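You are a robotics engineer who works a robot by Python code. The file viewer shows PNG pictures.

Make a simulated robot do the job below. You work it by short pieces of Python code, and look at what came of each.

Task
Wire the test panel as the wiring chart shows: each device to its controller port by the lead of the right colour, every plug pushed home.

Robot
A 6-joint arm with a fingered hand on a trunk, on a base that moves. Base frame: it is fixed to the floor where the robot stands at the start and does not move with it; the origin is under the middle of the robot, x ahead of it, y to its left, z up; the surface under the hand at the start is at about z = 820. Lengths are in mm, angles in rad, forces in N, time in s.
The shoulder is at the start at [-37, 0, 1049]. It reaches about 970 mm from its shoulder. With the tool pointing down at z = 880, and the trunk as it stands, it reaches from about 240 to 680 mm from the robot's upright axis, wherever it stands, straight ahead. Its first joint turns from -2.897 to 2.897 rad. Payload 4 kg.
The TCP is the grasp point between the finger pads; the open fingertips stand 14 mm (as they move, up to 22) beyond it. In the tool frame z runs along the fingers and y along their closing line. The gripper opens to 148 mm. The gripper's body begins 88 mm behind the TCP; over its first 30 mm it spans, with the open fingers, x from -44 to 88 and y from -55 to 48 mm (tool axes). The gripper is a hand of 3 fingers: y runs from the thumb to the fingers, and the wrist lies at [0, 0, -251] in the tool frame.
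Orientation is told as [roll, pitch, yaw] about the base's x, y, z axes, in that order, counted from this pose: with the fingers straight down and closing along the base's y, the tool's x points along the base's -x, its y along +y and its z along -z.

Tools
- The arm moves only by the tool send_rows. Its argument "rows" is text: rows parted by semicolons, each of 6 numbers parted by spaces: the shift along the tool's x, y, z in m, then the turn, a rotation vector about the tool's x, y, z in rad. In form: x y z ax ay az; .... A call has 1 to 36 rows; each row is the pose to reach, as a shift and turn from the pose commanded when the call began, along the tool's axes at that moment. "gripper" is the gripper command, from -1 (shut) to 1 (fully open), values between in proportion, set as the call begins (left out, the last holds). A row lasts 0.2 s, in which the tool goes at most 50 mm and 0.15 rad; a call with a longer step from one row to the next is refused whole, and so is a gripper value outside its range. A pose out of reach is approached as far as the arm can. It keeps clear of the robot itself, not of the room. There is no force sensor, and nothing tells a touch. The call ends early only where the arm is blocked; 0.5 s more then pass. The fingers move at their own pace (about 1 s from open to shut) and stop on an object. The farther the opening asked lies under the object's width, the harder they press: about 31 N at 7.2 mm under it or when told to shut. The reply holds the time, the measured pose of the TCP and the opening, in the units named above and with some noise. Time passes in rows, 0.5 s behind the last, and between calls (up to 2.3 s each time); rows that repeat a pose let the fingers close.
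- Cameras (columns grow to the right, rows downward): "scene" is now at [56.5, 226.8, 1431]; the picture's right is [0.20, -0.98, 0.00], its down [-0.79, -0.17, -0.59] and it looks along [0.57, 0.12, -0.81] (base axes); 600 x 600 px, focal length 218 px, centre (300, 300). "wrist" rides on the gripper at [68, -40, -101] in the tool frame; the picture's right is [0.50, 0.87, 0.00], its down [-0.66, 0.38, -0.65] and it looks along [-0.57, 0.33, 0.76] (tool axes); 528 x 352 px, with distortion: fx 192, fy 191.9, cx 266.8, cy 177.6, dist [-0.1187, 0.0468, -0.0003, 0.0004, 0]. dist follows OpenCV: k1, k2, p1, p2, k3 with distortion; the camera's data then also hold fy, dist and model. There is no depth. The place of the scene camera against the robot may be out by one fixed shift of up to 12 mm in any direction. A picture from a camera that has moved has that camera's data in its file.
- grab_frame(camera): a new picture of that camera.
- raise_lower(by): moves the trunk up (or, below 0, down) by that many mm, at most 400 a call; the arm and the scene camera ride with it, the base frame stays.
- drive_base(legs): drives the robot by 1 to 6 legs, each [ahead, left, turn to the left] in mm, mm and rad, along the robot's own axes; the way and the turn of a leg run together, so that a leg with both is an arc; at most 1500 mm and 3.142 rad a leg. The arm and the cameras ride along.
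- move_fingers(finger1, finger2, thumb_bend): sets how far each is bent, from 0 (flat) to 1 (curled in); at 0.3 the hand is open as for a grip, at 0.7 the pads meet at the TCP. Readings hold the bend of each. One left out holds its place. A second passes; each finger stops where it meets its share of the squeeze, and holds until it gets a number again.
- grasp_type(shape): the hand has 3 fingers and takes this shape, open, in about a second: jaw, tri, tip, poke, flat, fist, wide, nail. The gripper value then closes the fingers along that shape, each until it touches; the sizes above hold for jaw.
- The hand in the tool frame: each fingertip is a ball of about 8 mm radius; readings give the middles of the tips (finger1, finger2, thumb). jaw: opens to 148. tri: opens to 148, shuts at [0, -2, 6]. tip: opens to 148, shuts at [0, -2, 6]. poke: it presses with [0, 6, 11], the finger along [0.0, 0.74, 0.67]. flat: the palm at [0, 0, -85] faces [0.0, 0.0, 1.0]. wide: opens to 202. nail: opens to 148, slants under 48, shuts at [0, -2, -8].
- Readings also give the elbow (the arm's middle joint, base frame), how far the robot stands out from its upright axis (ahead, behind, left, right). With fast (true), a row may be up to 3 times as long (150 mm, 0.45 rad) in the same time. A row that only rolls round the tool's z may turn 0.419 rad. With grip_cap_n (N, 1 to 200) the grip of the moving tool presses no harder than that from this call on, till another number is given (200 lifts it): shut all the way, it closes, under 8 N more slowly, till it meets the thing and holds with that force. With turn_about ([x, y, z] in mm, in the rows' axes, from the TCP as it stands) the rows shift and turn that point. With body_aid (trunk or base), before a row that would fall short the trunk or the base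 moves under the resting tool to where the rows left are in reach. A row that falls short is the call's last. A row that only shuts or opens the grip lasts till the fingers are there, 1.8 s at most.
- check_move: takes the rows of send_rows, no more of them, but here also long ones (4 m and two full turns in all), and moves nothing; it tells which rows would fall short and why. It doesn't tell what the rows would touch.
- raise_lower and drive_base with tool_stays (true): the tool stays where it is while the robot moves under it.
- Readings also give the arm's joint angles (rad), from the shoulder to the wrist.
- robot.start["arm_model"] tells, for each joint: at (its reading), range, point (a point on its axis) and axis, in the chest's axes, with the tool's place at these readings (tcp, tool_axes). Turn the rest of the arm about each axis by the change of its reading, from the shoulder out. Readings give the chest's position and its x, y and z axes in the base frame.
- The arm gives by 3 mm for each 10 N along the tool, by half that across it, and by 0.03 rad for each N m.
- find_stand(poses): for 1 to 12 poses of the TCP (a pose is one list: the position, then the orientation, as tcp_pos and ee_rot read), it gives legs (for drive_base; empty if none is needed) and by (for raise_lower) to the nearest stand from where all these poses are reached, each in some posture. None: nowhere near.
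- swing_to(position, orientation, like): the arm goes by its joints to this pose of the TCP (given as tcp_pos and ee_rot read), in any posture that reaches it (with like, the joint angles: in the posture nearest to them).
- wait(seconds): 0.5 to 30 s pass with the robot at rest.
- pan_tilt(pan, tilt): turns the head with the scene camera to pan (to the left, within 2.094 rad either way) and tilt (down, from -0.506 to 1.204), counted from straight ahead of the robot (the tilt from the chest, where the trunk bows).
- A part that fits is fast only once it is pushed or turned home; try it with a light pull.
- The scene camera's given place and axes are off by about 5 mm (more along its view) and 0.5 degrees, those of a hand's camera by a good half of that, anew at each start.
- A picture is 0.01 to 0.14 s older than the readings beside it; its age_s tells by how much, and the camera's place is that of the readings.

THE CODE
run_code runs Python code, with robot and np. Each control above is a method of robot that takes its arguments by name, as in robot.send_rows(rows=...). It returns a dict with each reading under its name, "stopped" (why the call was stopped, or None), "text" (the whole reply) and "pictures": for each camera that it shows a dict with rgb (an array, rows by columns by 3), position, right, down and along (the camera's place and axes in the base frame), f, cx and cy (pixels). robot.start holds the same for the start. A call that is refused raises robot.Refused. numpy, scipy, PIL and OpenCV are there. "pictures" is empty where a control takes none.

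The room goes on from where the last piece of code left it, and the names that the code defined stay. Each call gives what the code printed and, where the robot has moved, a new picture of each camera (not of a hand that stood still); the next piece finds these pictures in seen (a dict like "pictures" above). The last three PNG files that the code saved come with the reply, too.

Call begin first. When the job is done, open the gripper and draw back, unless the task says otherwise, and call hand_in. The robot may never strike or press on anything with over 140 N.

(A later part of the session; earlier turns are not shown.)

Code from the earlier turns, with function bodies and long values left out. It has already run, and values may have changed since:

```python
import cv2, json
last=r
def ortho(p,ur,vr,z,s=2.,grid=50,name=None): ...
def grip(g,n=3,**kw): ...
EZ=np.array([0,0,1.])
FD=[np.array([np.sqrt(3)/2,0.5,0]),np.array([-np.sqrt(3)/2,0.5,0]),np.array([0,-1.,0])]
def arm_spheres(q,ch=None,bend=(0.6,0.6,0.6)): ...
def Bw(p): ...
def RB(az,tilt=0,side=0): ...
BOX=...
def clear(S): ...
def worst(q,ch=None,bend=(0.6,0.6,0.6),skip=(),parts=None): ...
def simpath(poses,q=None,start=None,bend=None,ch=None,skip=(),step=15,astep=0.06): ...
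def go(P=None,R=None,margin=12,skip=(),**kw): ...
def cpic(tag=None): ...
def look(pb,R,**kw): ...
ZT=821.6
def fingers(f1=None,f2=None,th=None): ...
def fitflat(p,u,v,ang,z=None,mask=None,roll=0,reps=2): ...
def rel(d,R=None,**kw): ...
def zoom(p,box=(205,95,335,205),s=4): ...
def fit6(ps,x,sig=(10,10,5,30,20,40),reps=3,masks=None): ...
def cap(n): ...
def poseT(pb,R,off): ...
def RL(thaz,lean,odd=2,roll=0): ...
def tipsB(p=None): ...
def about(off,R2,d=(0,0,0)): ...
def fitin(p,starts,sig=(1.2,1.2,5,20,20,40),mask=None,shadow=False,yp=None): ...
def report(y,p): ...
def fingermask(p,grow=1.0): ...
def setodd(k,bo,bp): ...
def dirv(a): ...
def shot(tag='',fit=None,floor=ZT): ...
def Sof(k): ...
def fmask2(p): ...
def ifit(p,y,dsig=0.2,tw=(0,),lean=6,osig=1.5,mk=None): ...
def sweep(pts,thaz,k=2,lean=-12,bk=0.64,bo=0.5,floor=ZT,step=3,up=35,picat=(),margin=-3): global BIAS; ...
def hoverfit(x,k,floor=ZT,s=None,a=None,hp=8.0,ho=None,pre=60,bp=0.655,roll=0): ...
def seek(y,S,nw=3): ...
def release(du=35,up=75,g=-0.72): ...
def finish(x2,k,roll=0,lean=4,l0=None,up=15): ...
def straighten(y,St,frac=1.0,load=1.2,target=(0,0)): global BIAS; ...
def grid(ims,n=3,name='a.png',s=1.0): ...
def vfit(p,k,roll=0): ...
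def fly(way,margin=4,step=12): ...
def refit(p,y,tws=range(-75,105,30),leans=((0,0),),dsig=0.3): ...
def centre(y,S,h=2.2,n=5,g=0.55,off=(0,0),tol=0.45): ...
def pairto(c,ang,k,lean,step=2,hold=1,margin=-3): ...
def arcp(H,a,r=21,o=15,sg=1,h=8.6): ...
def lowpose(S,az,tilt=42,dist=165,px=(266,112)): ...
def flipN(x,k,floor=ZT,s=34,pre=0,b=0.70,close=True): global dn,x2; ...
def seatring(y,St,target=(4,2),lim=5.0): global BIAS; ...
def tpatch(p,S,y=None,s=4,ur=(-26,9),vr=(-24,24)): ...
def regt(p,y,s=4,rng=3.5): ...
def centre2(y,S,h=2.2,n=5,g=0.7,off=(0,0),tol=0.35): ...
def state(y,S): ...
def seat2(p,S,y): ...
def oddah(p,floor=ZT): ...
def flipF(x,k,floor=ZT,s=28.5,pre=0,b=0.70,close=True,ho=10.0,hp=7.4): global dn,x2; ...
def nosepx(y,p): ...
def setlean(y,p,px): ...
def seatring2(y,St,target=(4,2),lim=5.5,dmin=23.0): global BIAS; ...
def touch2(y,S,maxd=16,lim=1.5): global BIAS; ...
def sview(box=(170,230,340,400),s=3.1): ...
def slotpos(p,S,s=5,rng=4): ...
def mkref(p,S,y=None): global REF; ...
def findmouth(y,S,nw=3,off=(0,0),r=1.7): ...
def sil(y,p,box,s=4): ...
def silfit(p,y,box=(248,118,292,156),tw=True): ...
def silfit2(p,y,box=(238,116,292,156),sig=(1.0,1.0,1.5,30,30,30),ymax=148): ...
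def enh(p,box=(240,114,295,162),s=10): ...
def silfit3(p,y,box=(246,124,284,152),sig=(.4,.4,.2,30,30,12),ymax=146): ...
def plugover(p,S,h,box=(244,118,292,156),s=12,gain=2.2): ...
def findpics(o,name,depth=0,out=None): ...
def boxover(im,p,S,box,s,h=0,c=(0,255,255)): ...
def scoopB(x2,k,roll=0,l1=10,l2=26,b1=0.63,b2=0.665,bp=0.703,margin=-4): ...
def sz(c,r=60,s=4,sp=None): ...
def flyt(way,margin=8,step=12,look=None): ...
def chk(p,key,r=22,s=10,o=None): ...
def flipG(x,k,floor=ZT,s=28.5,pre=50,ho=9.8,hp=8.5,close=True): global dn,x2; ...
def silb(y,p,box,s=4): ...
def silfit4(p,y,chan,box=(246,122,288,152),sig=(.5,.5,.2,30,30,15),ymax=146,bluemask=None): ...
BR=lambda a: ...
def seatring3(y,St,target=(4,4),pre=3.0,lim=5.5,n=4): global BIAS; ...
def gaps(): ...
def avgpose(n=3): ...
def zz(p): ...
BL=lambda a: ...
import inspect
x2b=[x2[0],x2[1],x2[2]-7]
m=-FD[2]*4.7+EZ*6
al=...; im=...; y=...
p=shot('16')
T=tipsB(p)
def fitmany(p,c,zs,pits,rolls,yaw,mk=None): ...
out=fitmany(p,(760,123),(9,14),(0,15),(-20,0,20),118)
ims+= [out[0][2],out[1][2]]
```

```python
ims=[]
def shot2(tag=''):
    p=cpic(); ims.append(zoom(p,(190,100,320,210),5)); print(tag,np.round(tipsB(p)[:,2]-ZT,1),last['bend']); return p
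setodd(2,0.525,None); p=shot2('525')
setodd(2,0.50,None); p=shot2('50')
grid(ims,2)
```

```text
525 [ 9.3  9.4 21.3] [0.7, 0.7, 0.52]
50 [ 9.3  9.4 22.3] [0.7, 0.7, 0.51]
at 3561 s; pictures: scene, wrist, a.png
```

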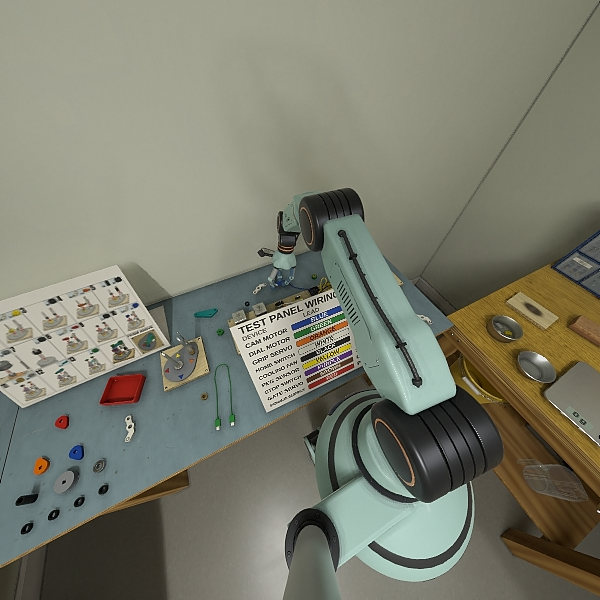

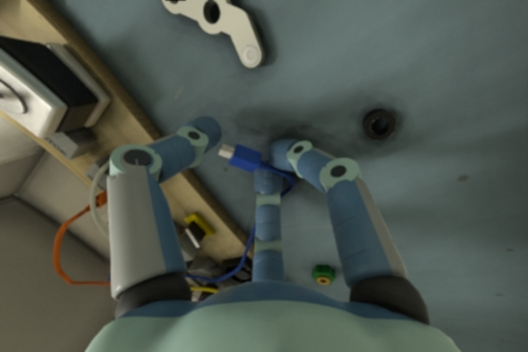

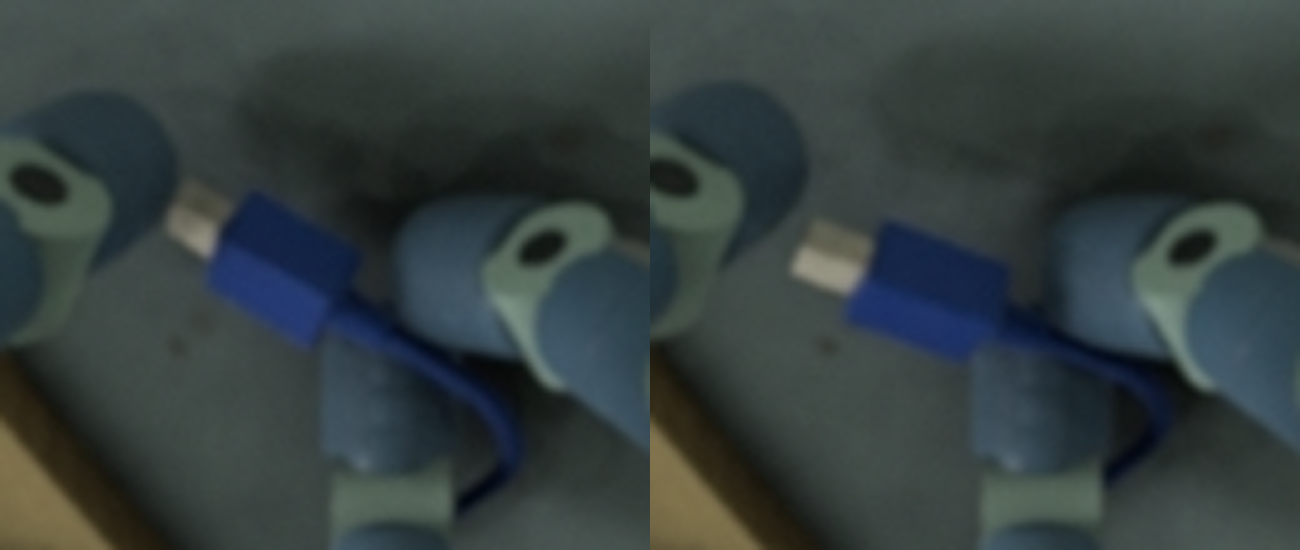

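```python
ims=[]
go(*about(m,RL(x2b[2],8,2,0),(0,0,-0.5)),astep=0.05,step=2,hold=1,show=False,margin=-4,skip=('table',))
setodd(2,0.48,0.66); p=shot2('66')
setodd(2,0.48,0.62); p=shot2('62')
rel([0,0,25],step=5,show=False,margin=-4); go(*about([0,0,6],RL(x2b[2],0,2,0),(0,0,25)),astep=0.07,hold=2,show=False); p=cpic(); ims.append(cv2.resize(p['rgb'],None,fx=1.5,fy=1.5))
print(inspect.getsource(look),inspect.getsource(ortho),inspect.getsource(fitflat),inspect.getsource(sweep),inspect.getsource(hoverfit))
grid(ims,2)
```

```text
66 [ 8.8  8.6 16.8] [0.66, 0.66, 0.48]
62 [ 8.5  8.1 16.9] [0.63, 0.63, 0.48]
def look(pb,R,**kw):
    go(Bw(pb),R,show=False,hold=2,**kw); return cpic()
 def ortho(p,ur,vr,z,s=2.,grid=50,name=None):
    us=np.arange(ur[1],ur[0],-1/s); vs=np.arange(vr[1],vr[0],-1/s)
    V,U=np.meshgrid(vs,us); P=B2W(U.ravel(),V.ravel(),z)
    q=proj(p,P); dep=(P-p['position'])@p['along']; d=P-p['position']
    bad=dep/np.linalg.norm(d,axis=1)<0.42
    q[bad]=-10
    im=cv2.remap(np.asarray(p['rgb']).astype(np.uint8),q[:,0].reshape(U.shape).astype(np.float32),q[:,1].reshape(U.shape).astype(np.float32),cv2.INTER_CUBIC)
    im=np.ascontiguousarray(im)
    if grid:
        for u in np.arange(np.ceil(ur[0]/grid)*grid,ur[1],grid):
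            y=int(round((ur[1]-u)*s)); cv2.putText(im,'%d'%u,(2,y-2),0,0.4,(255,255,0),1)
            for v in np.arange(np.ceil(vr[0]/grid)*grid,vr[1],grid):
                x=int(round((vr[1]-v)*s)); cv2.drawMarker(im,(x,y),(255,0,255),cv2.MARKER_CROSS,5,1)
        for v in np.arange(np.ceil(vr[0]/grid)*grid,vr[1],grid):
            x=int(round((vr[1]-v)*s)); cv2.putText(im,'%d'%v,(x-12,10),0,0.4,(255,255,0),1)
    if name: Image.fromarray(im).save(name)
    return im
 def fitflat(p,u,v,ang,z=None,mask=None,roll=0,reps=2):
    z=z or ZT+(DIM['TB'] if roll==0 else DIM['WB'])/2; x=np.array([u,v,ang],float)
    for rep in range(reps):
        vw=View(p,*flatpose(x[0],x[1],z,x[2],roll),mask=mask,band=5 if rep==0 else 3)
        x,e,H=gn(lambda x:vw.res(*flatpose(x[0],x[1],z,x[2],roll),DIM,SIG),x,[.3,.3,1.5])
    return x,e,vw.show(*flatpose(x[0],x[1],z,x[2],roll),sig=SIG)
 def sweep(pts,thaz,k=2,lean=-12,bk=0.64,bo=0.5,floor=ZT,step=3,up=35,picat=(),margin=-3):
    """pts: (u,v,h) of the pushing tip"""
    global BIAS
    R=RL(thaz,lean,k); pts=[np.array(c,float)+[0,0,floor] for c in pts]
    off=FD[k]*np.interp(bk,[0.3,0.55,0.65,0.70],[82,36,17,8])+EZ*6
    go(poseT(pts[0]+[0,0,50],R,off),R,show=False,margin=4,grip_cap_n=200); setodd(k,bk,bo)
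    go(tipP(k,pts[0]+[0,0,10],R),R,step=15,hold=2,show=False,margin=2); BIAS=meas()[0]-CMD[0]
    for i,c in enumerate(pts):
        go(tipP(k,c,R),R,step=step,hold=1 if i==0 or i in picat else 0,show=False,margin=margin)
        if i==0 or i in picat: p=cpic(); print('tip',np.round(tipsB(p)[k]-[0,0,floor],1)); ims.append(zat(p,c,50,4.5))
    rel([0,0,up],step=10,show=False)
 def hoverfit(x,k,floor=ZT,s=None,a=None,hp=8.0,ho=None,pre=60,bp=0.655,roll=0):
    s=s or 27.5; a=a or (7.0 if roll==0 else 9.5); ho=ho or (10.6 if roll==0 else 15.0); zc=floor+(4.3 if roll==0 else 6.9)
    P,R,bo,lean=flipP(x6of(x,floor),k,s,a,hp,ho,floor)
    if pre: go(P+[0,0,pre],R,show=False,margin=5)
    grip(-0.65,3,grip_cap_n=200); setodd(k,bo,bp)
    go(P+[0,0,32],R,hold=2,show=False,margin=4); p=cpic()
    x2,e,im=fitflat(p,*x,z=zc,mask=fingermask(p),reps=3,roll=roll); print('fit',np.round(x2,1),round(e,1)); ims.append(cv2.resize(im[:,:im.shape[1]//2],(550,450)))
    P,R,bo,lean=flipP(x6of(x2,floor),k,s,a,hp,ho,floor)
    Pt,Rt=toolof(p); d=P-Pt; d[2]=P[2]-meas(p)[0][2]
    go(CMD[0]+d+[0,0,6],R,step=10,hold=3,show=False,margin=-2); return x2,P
at 3567 s; pictures: scene, wrist, a.png
```

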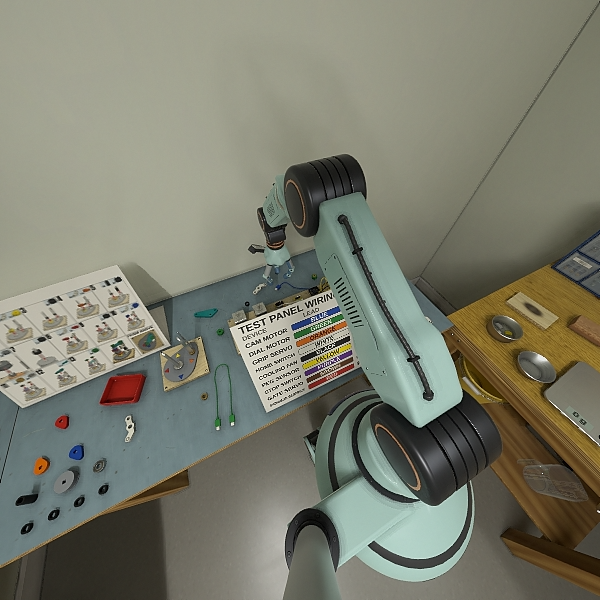

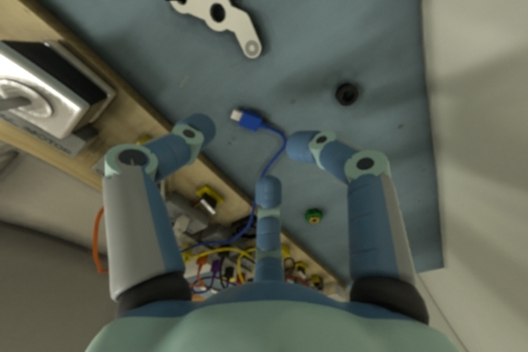

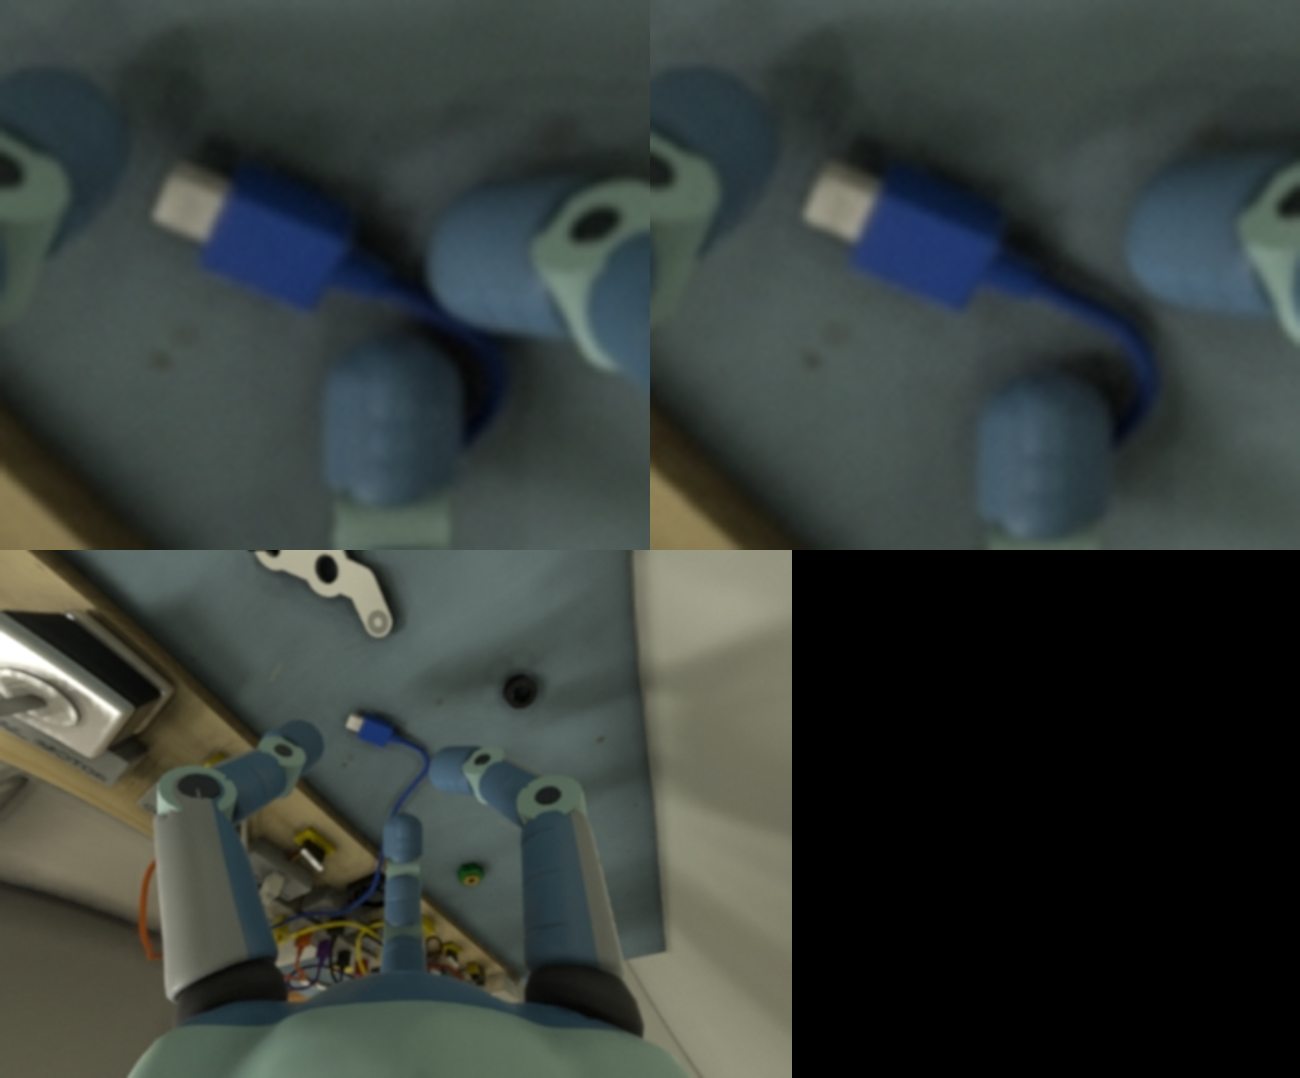

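```python
ims=[]
p0=cpic()
x,e,im=fitflat(p0,757,120,135,mask=fingermask(p0),reps=4); print(x,e)
grip(0.2,3,grip_cap_n=200)
p1=look([755,70,ZT+130],RB(-118)); ims.append(ortho(p1,(640,840),(-40,220),ZT+2,s=3)); ims.append(cv2.resize(p1['rgb'],None,fx=1.7,fy=1.7))
grid(ims,2)
```

```text
[750.9 127.9 121.3] 5.135692134583572
at 3569 s; pictures: scene, wrist, a.png
```

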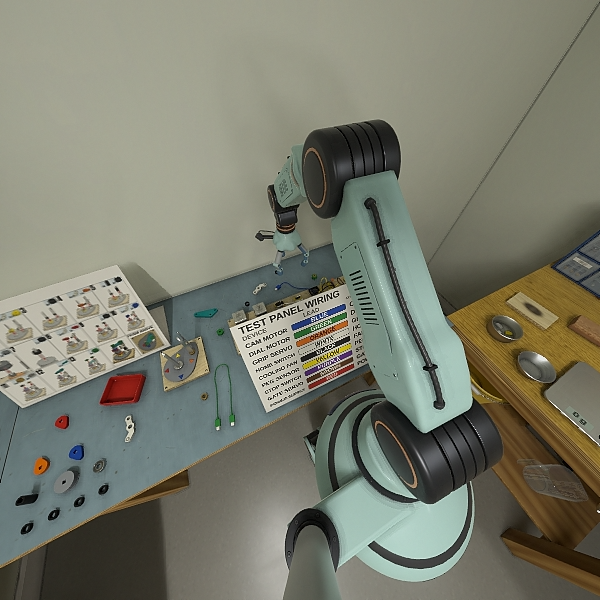

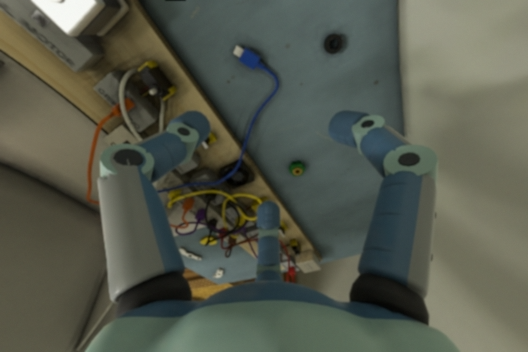

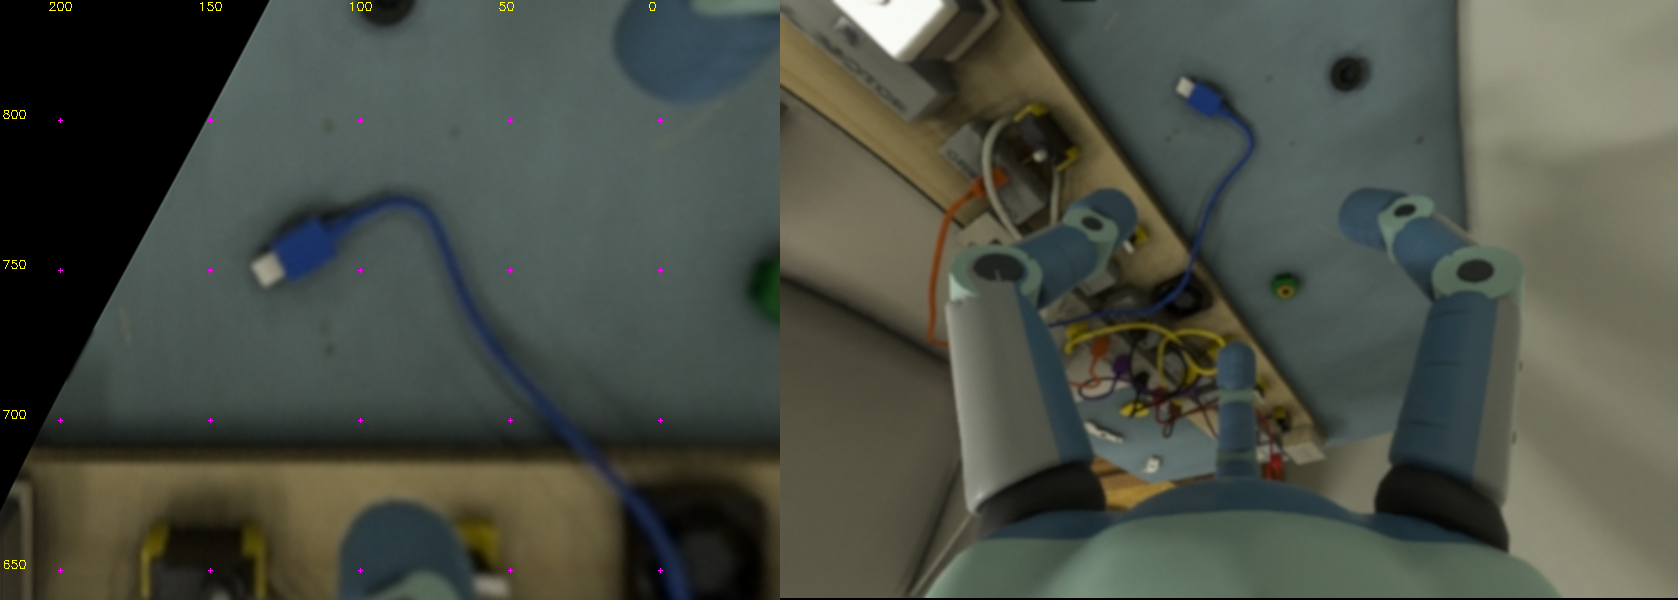

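```python
ims=[]
x,e,im=fitflat(p1,751,127,121,mask=fingermask(p1),reps=4); print(x,e)
k=2
x2=flipG(x,k,pre=45,s=31.5); print(gaps())
grid(ims,3)
```

```text
[752.8 127.4 121.5] 4.279177543741858
fit [752.7 129.1 120.4] 5.3
s [ 9.   8.3 10.7] [0.66, 0.66, 0.56] [752.8 127.6 825.9 127.   10.7 -13.4]
[ 7.6  0.3 10.7]
68 gap 19.2 [8.3 8.2 8.3] [0.68, 0.68, 0.58] [752.2 120.1 825.3 160.9  52.9  -6.6]
70 gap 12.1 [ 9.2  8.7 10.2] [0.7, 0.7, 0.57] [757.8 126.5 826.2 100.5 -31.7 -22.7]
(array([12.1, 35.8, 36.5]), [0.7, 0.7, 0.57])
at 3581 s; pictures: scene, wrist, a.png
```

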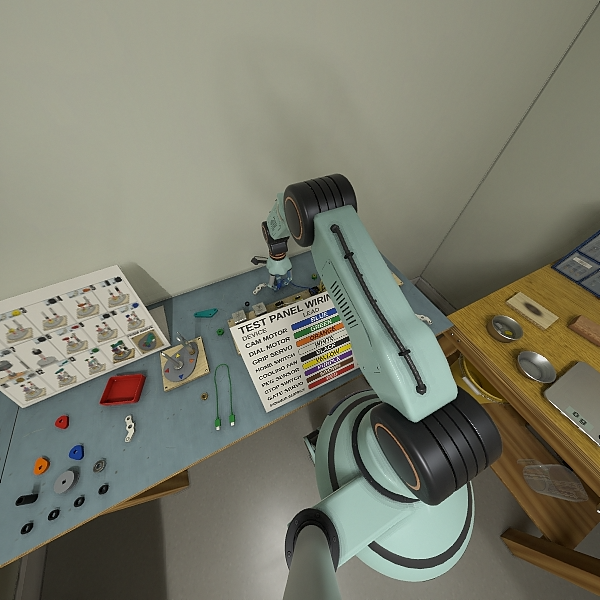

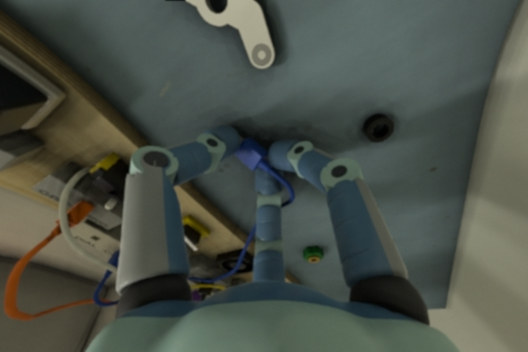

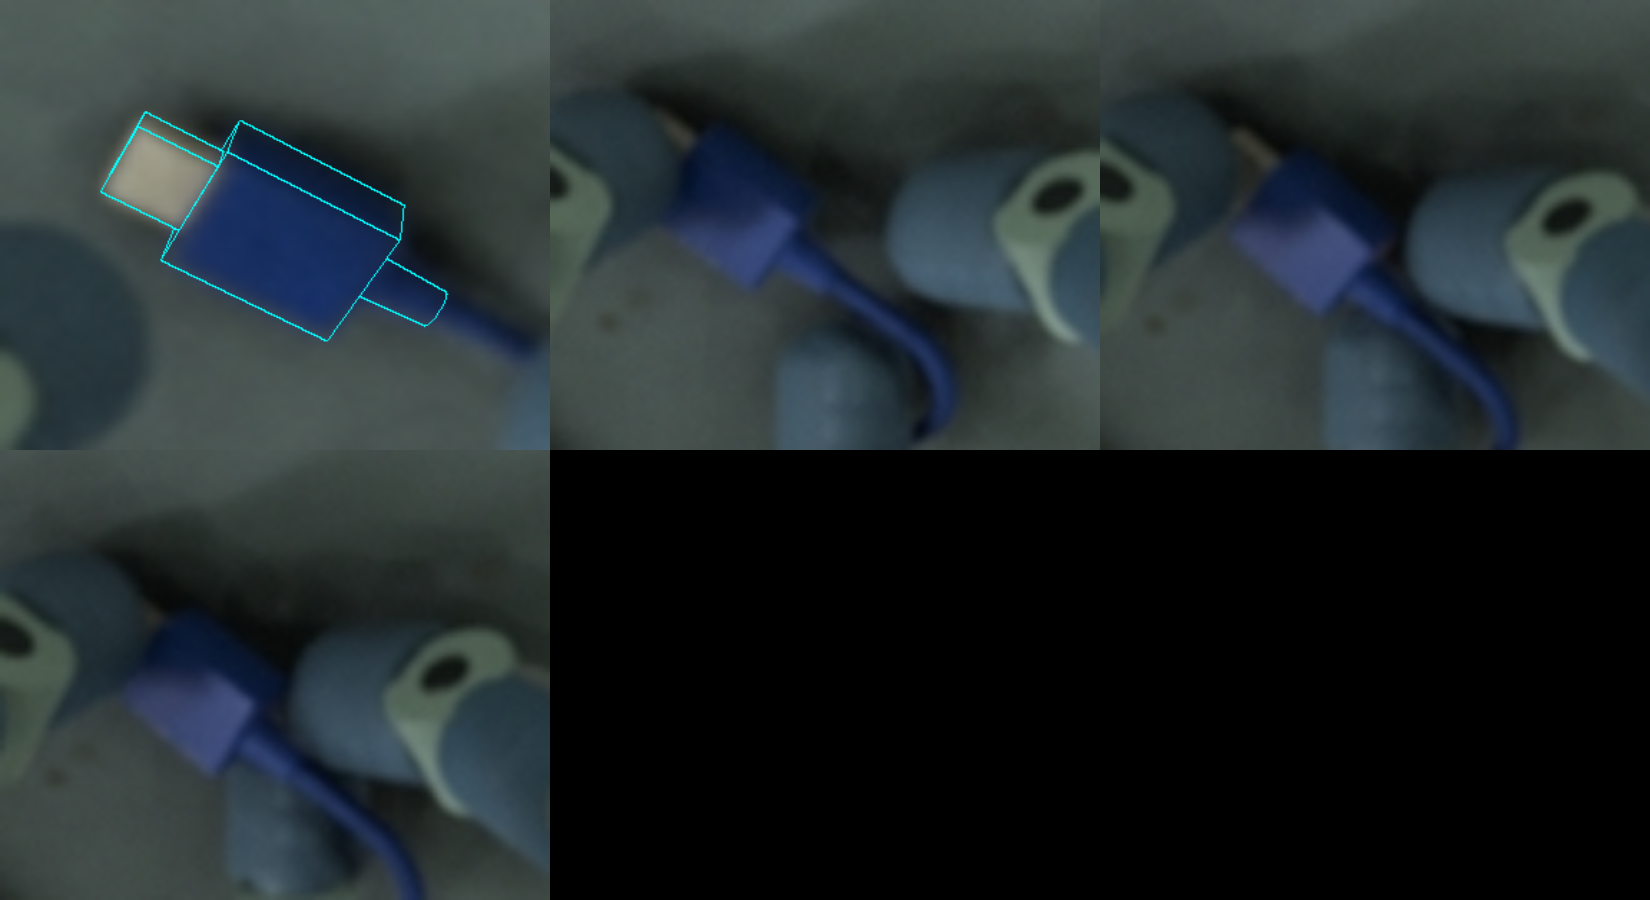

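```python
ims=[]
setodd(2,0.555,None); shot('555')
go(*about(m,RL(x2[2],12,2,0),(0,0,2)),astep=0.04,step=2,hold=1,show=False,margin=-4,skip=('table',)); shot('12')
go(*about(m,RL(x2[2],28,2,0),(0,0,4)),astep=0.05,step=2,hold=1,show=False,margin=3,skip=('table',)); shot('28')
for b in (0.58,0.60,0.615):
    setodd(2,b,None); shot(str(b))
print(gaps())
grid(ims,3)
```

```text
555 [ 9.1  9.3 10.8] [0.7, 0.7, 0.56] 
12 [ 9.6  9.7 17.7] [0.7, 0.7, 0.55] 
28 [14.9 14.9 33.6] [0.7, 0.7, 0.55] 
0.58 [14.8 14.8 31.5] [0.7, 0.7, 0.57] 
0.6 [15.2 16.2 27.6] [0.7, 0.71, 0.61] 
0.615 [14.6 14.  27.6] [0.7, 0.69, 0.61] 
(array([15. , 30.6, 29.5]), [0.7, 0.69, 0.61])
at 3589 s; pictures: scene, wrist, a.png
```

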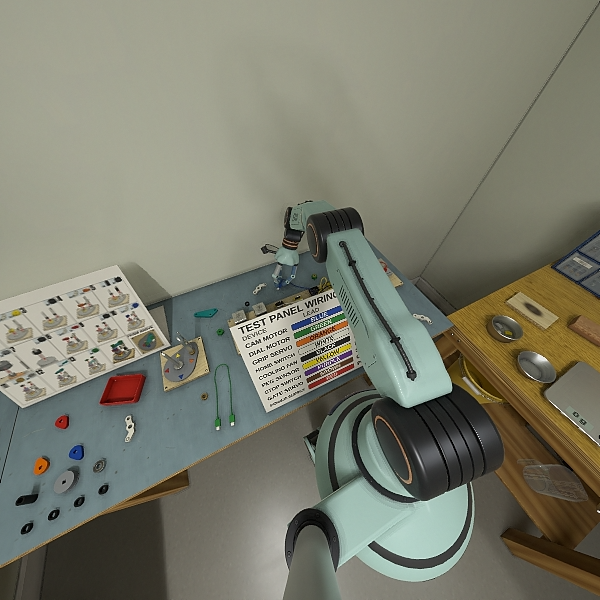

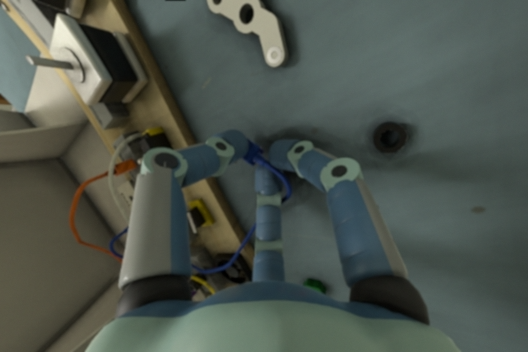

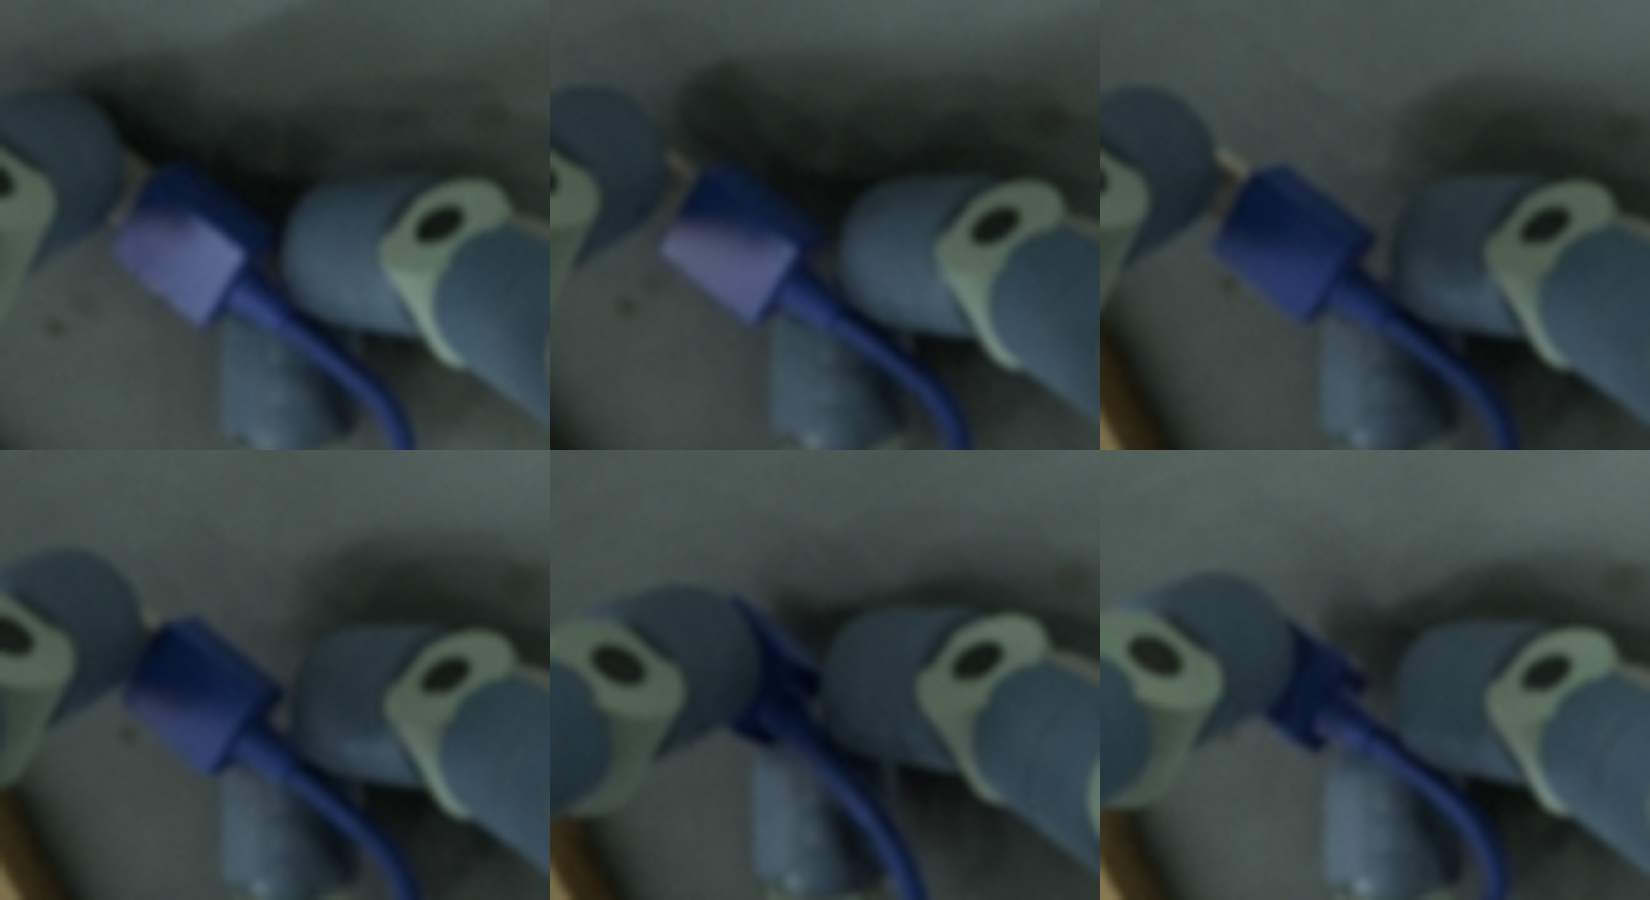

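```python
ims=[]
dn=Bw(dirv(x2[2]))
setodd(2,0.63,0.703); shot('63')
rel(dn*2+[0,0,5],step=2,show=False); setodd(2,0.645,None); shot('645')
rel(dn*3+[0,0,6],step=2,show=False); setodd(2,0.665,None); shot('665')
print(gaps())
grid(ims,3)
```

```text
63 [14.8 14.4 26.2] [0.69, 0.7, 0.63] 
645 [18.6 19.  30.3] [0.69, 0.7, 0.63] 
665 [24.9 25.7 34.4] [0.69, 0.7, 0.66] 
(array([14.2, 18.9, 21.2]), [0.69, 0.7, 0.66])
at 3595 s; pictures: scene, wrist, a.png
```

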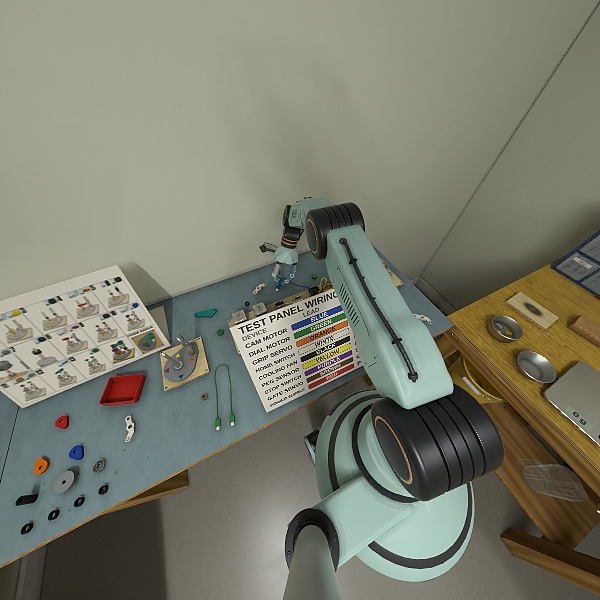

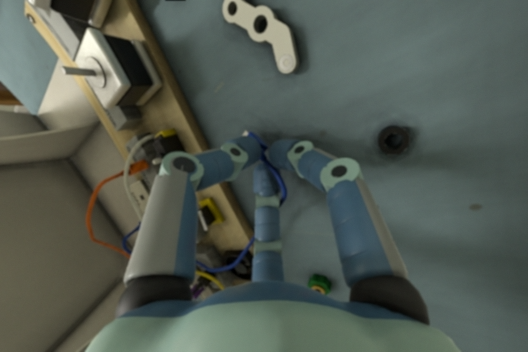

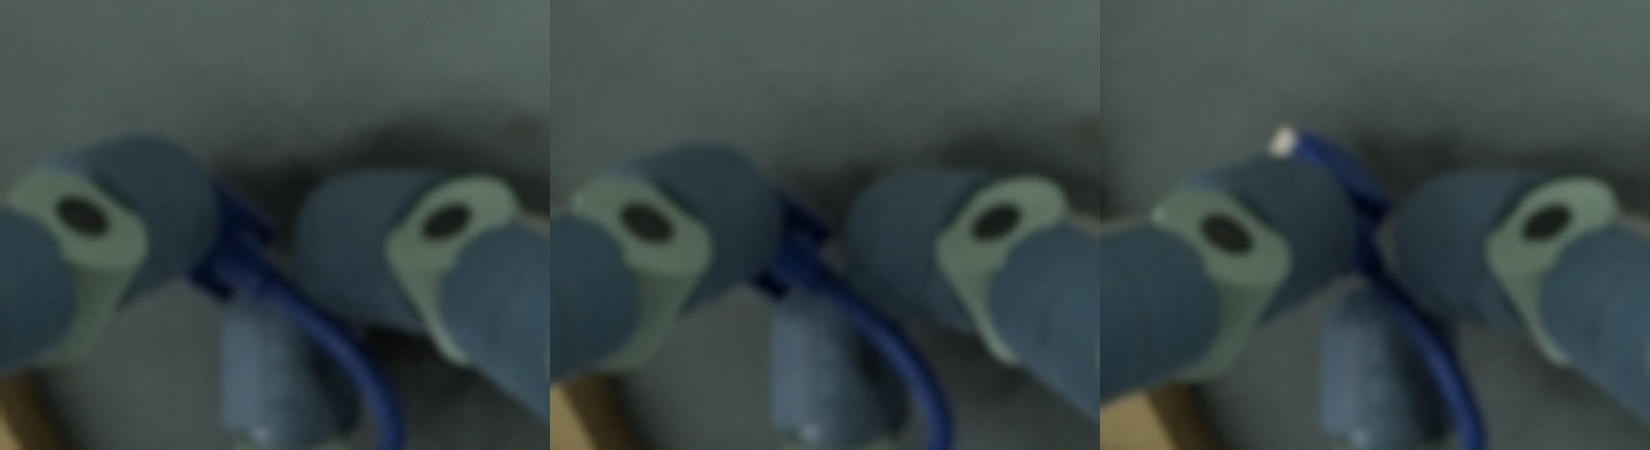

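```python
ims=[]
rel([0,0,6],step=2,show=False); setodd(2,0.68,None); shot('68'); print(gaps())
y,p=finish(x2,2,roll=0,lean=0,up=10); print(gaps())
y=refit(p,y)
grid(ims,3)
```

```text
68 [31.3 32.  37.8] [0.7, 0.7, 0.68] 
(array([15.2, 17.9, 16.2]), [0.7, 0.7, 0.68])
c [31.2 30.6 37.8] [0.69, 0.68, 0.69] 
held [56.  55.1 55.5] [0.69, 0.69, 0.7] 
(np.float64(3.4), [0.8, -0.4, 28.6, -12.3, -6.4, 19.6])
(np.float64(4.4), [-2.1, -0.3, 27.6, -2.3, -19.4, 25.3])
(np.float64(4.5), [-1.9, -0.2, 27.3, -2.4, -19.9, 25.0])
(np.float64(4.7), [-2.2, -0.7, 28.0, -2.0, -17.7, 27.9])
(array([754.4, 109.3, 842.1]), 'lean u,v', array([-13.9,  -0.5]), 'yaw', np.float64(10.8))
(array([16.4, 17.3, 17.6]), [0.69, 0.69, 0.7])
(np.float64(4.6), [-1.5, -1.5, 28.7, -4.2, -14.8, 26.6])
(np.float64(4.6), [-2.6, -0.4, 28.6, -1.7, -17.7, 28.1])
(np.float64(6.5), [4.6, -0.5, 28.7, -14.3, -10.3, -60.2])
(np.float64(6.5), [2.0, -0.5, 28.7, -9.2, -10.1, 115.4])
(array([753.7, 116.3, 842.3]), 'lean u,v', array([-11.1,  10.7]), 'yaw', np.float64(4.6))
at 3603 s; pictures: scene, wrist, a.png
```

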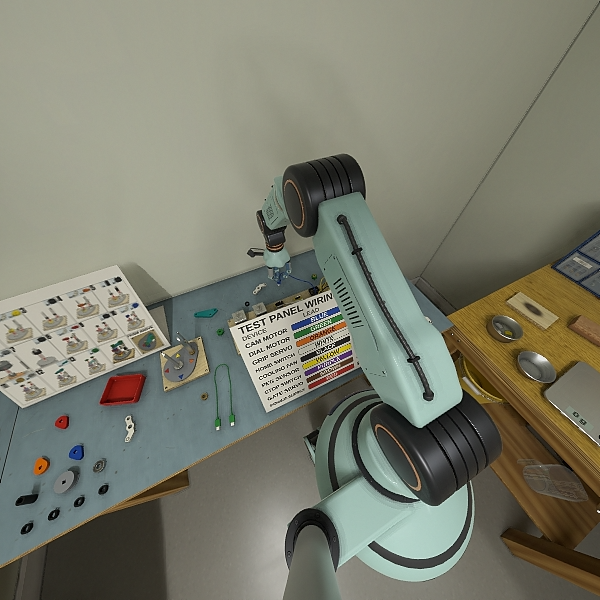

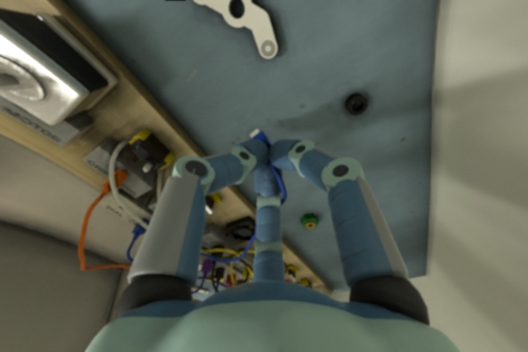

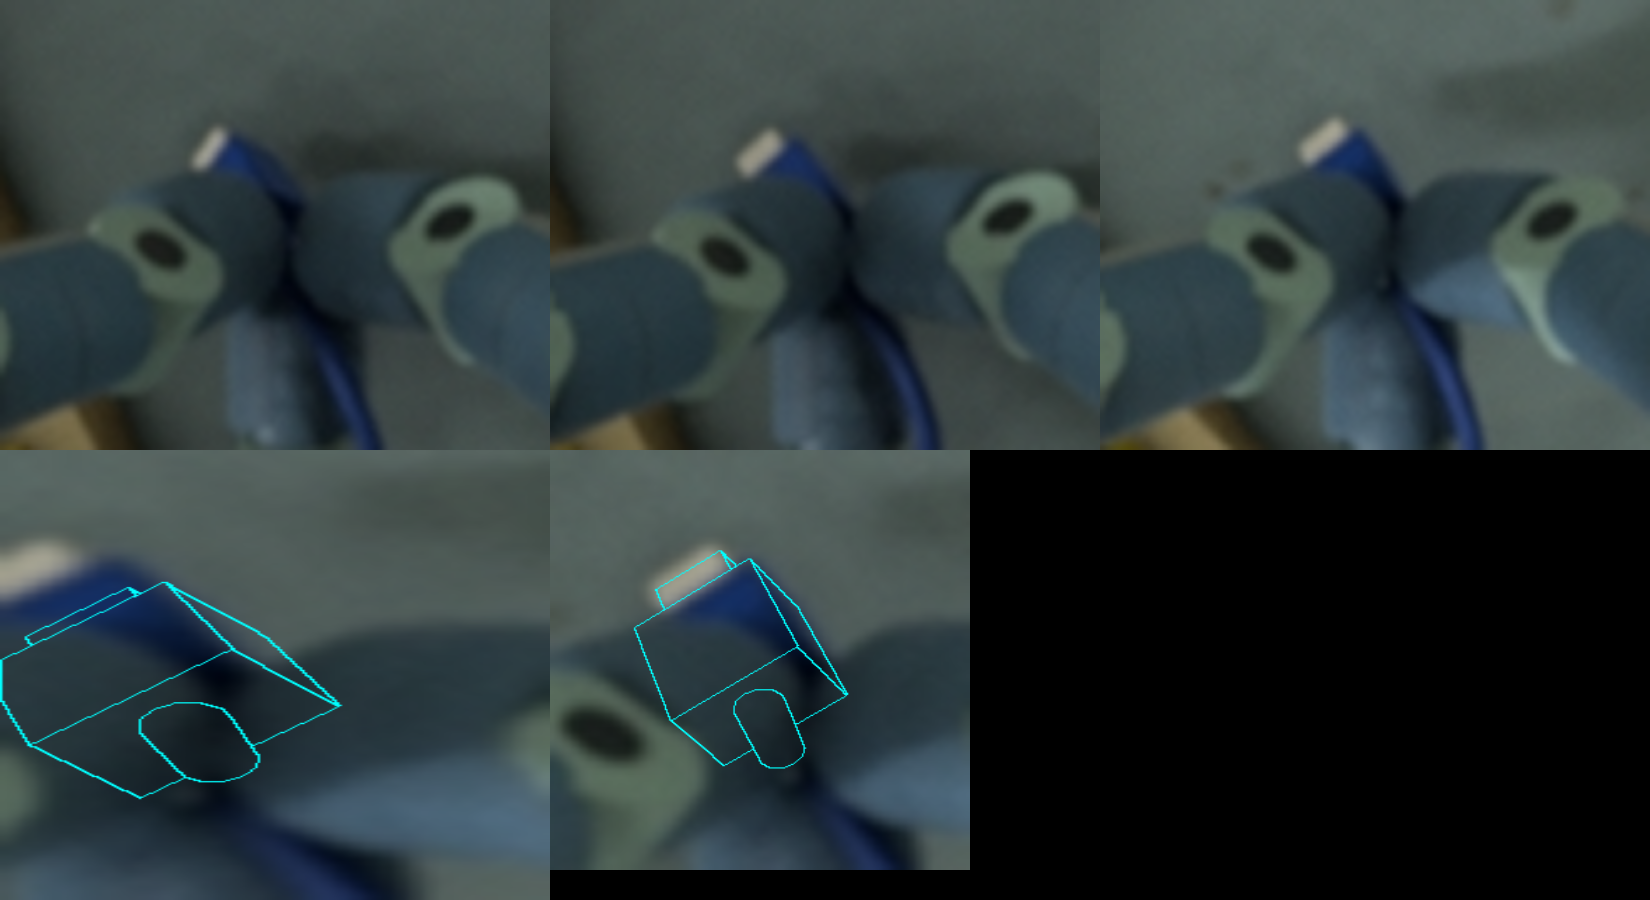

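```python
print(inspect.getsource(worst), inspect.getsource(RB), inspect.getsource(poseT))
S=Sof('dCAM'); print(S)
for az in (-153,-140,-126,-110,-90,-3,27,54):
    R=RB(az,0); P=poseT(S+[0,0,22],R,[0,0,6])
    s=simpath([(poseT(S+[0,0,150],R,[0,0,6]),R)],skip=tuple(BOX)+('chart',)); 
    s2=simpath([(P,R)],q=s['q'],start=(poseT(S+[0,0,150],R,[0,0,6]),R),skip=('devs',)); print(az,s['ok'],s2['ok'],s2['clear'],s2['jm'])
```

```text
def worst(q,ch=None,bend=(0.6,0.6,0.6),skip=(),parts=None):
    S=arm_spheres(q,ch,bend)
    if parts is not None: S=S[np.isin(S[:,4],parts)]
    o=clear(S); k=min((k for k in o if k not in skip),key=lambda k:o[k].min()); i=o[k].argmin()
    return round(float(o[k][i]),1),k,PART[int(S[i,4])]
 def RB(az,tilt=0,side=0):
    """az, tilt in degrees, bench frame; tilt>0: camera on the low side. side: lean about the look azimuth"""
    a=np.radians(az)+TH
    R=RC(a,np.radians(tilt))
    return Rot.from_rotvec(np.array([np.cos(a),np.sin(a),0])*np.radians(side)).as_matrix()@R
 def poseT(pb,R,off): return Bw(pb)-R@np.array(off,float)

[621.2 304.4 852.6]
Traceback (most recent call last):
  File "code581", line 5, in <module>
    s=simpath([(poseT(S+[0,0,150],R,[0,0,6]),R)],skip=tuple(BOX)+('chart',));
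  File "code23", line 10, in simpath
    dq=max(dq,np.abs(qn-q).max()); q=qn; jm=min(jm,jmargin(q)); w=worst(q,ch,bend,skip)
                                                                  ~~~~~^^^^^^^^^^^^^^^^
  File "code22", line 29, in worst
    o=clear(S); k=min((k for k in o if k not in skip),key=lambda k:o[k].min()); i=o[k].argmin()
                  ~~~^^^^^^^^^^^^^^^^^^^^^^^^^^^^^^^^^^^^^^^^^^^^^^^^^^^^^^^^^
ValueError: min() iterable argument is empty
at 3603 s; pictures: none, as the robot has not moved
```

```python
for az in (-153,-140,-126,-110,-90,-3,27,54):
    R=RB(az,0); P=poseT(S+[0,0,22],R,[0,0,6])
    s=simpath([(poseT(S+[0,0,150],R,[0,0,6]),R)]); 
    s2=simpath([(P,R)],q=s['q'],start=(poseT(S+[0,0,150],R,[0,0,6]),R),skip=('devs',))
    Sp=arm_spheres(s2['q'],None,last['bend']); o=clear(Sp)
    print(az,s['ok'],s2['ok'],s2['clear'],s2['jm'],{k:round(float(o[k].min()),1) for k in ('motors','chart','camstand')})
```

```text
-153 True True (-8.5, 'motors', 'finger') 0.76 {'motors': -8.5, 'chart': 79.3, 'camstand': 91.6}
-140 True True (-11.2, 'motors', 'finger') 0.76 {'motors': -11.2, 'chart': 79.3, 'camstand': 75.5}
-126 True True (-12.7, 'motors', 'finger') 0.76 {'motors': -12.7, 'chart': 79.3, 'camstand': 62.1}
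-110 True True (-12.5, 'motors', 'finger') 0.76 {'motors': -12.5, 'chart': 79.3, 'camstand': 51.8}
-90 True True (-9.2, 'motors', 'finger') 0.76 {'motors': -9.2, 'chart': 79.3, 'camstand': 47.2}
-3 True True (-12.8, 'motors', 'finger') 0.76 {'motors': -12.8, 'chart': 55.3, 'camstand': 95.6}
27 True True (-9.9, 'motors', 'finger') 0.76 {'motors': -9.9, 'chart': 63.5, 'camstand': 108.4}
54 True True (-3.7, 'motors', 'finger') 0.76 {'motors': -3.7, 'chart': 79.3, 'camstand': 99.4}
at 3603 s; pictures: none, as the robot has not moved
```

```python
ims=[]
p=cpic(); y,im=ifit(p,[-1.5,-1,28.3,-3,-16,27],lean=10,dsig=1.0)
n=report(y,p)[0]
rel([0,0,ZT+1.5-n[2]],step=4,hold=2,show=False); shot('down')
cap(5); fingers(0.686,0.686,0.686); shot('loose'); print(gaps())
azc=x2[2]+120-360
for az in (azc-20,azc-40,azc-60):
    go(*about([0,0,6],RB(az)),astep=0.07,hold=1,show=False,margin=2); shot('az %d'%az)
print(gaps())
grid(ims,3)
```

```text
fit [ -1.8  -0.9  27.8  -3.3 -17.7  26.3] 4.5 [753.4 117.3 843.6] lean u,v [-11.7  13.6] yaw 5.2
down [34.  34.2 34.9] [0.69, 0.69, 0.69] 
loose [35.1 34.8 34.2] [0.68, 0.68, 0.68] 
(array([21.2, 20.8, 20.2]), [0.68, 0.68, 0.68])
az -139 [34.7 34.4 33.8] [0.68, 0.68, 0.68] 
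az -159 [34.9 34.6 34. ] [0.68, 0.68, 0.68] 
az -179 [35.1 34.7 34.1] [0.68, 0.68, 0.68] 
(array([21.2, 20.8, 20.2]), [0.68, 0.68, 0.68])
at 3610 s; pictures: scene, wrist, a.png
```

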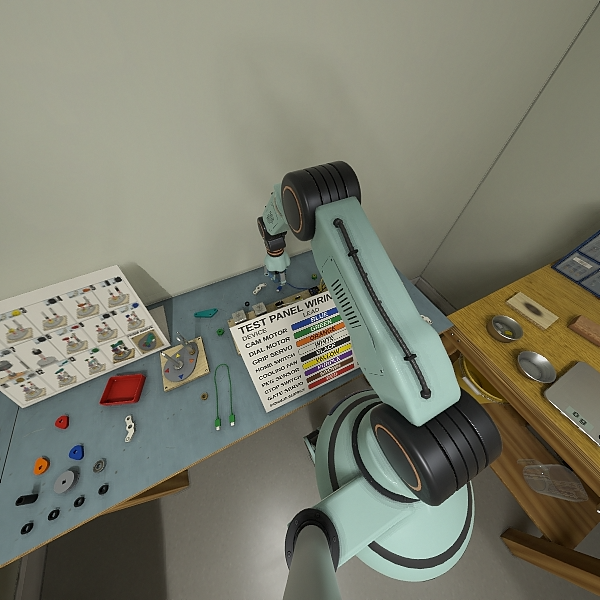

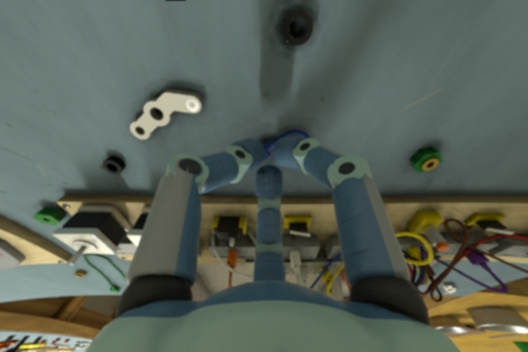

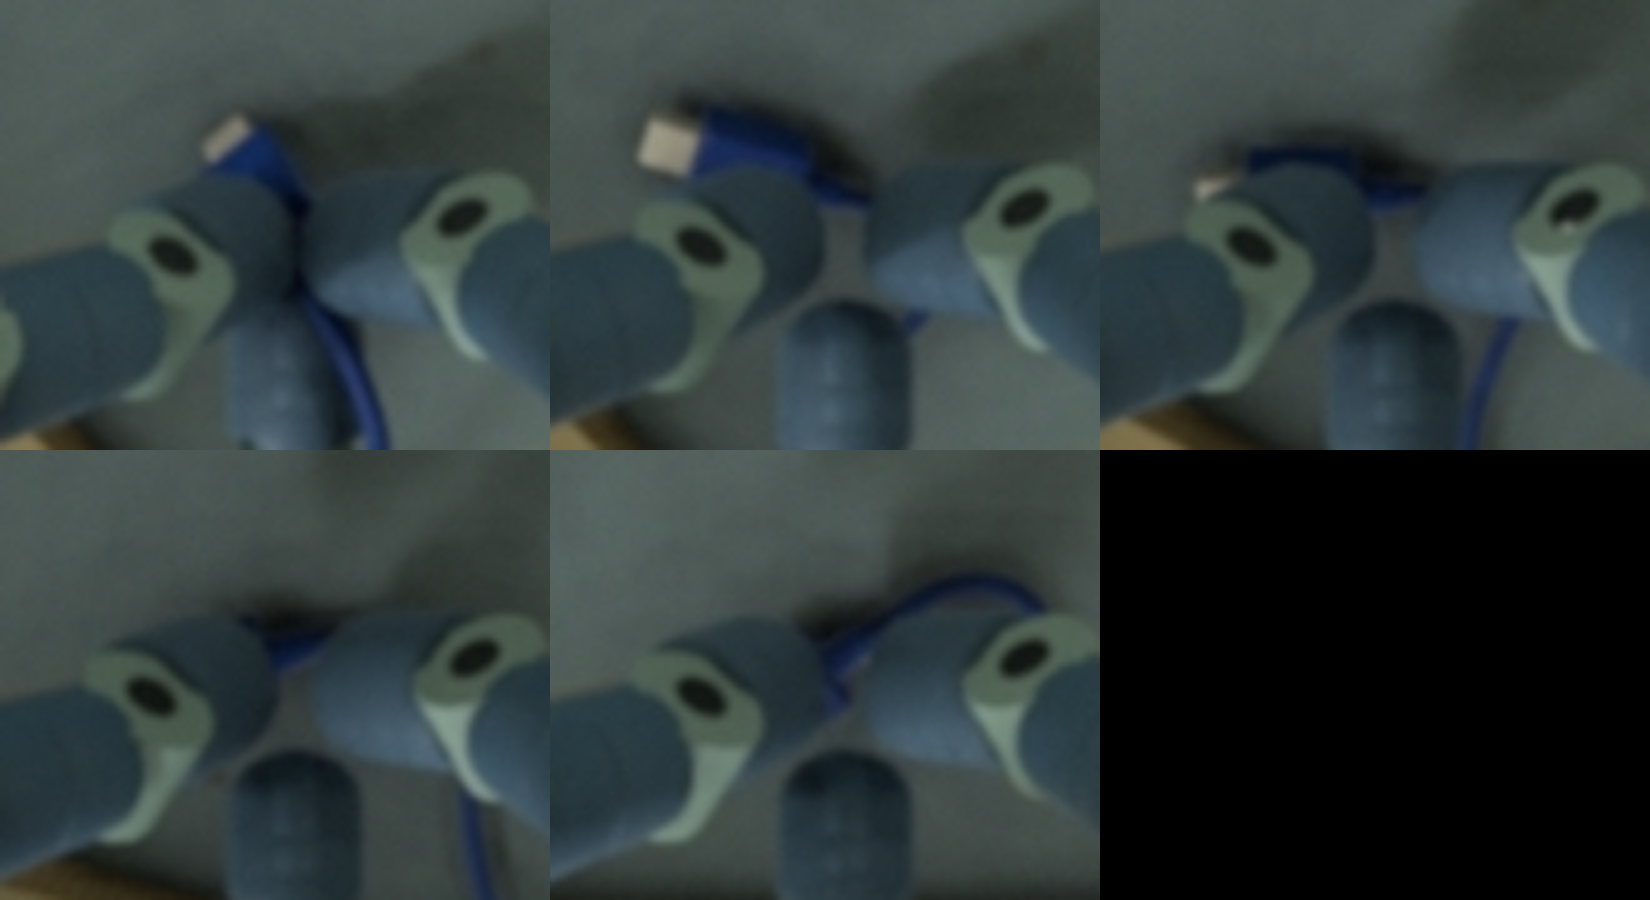

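```python
ims=[]
rel([0,0,25],step=8,show=False)
go(*about([0,0,6],RB(-118)),astep=0.09,show=False); grip(-0.5,3,grip_cap_n=200)
p1=look([750,85,ZT+70],RB(-118)); ims.append(ortho(p1,(700,820),(40,180),ZT+4,s=5,grid=20)); ims.append(cv2.resize(p1['rgb'],None,fx=1.7,fy=1.7))
grid(ims,2)
```

```text
at 3616 s; pictures: scene, wrist, a.png
```

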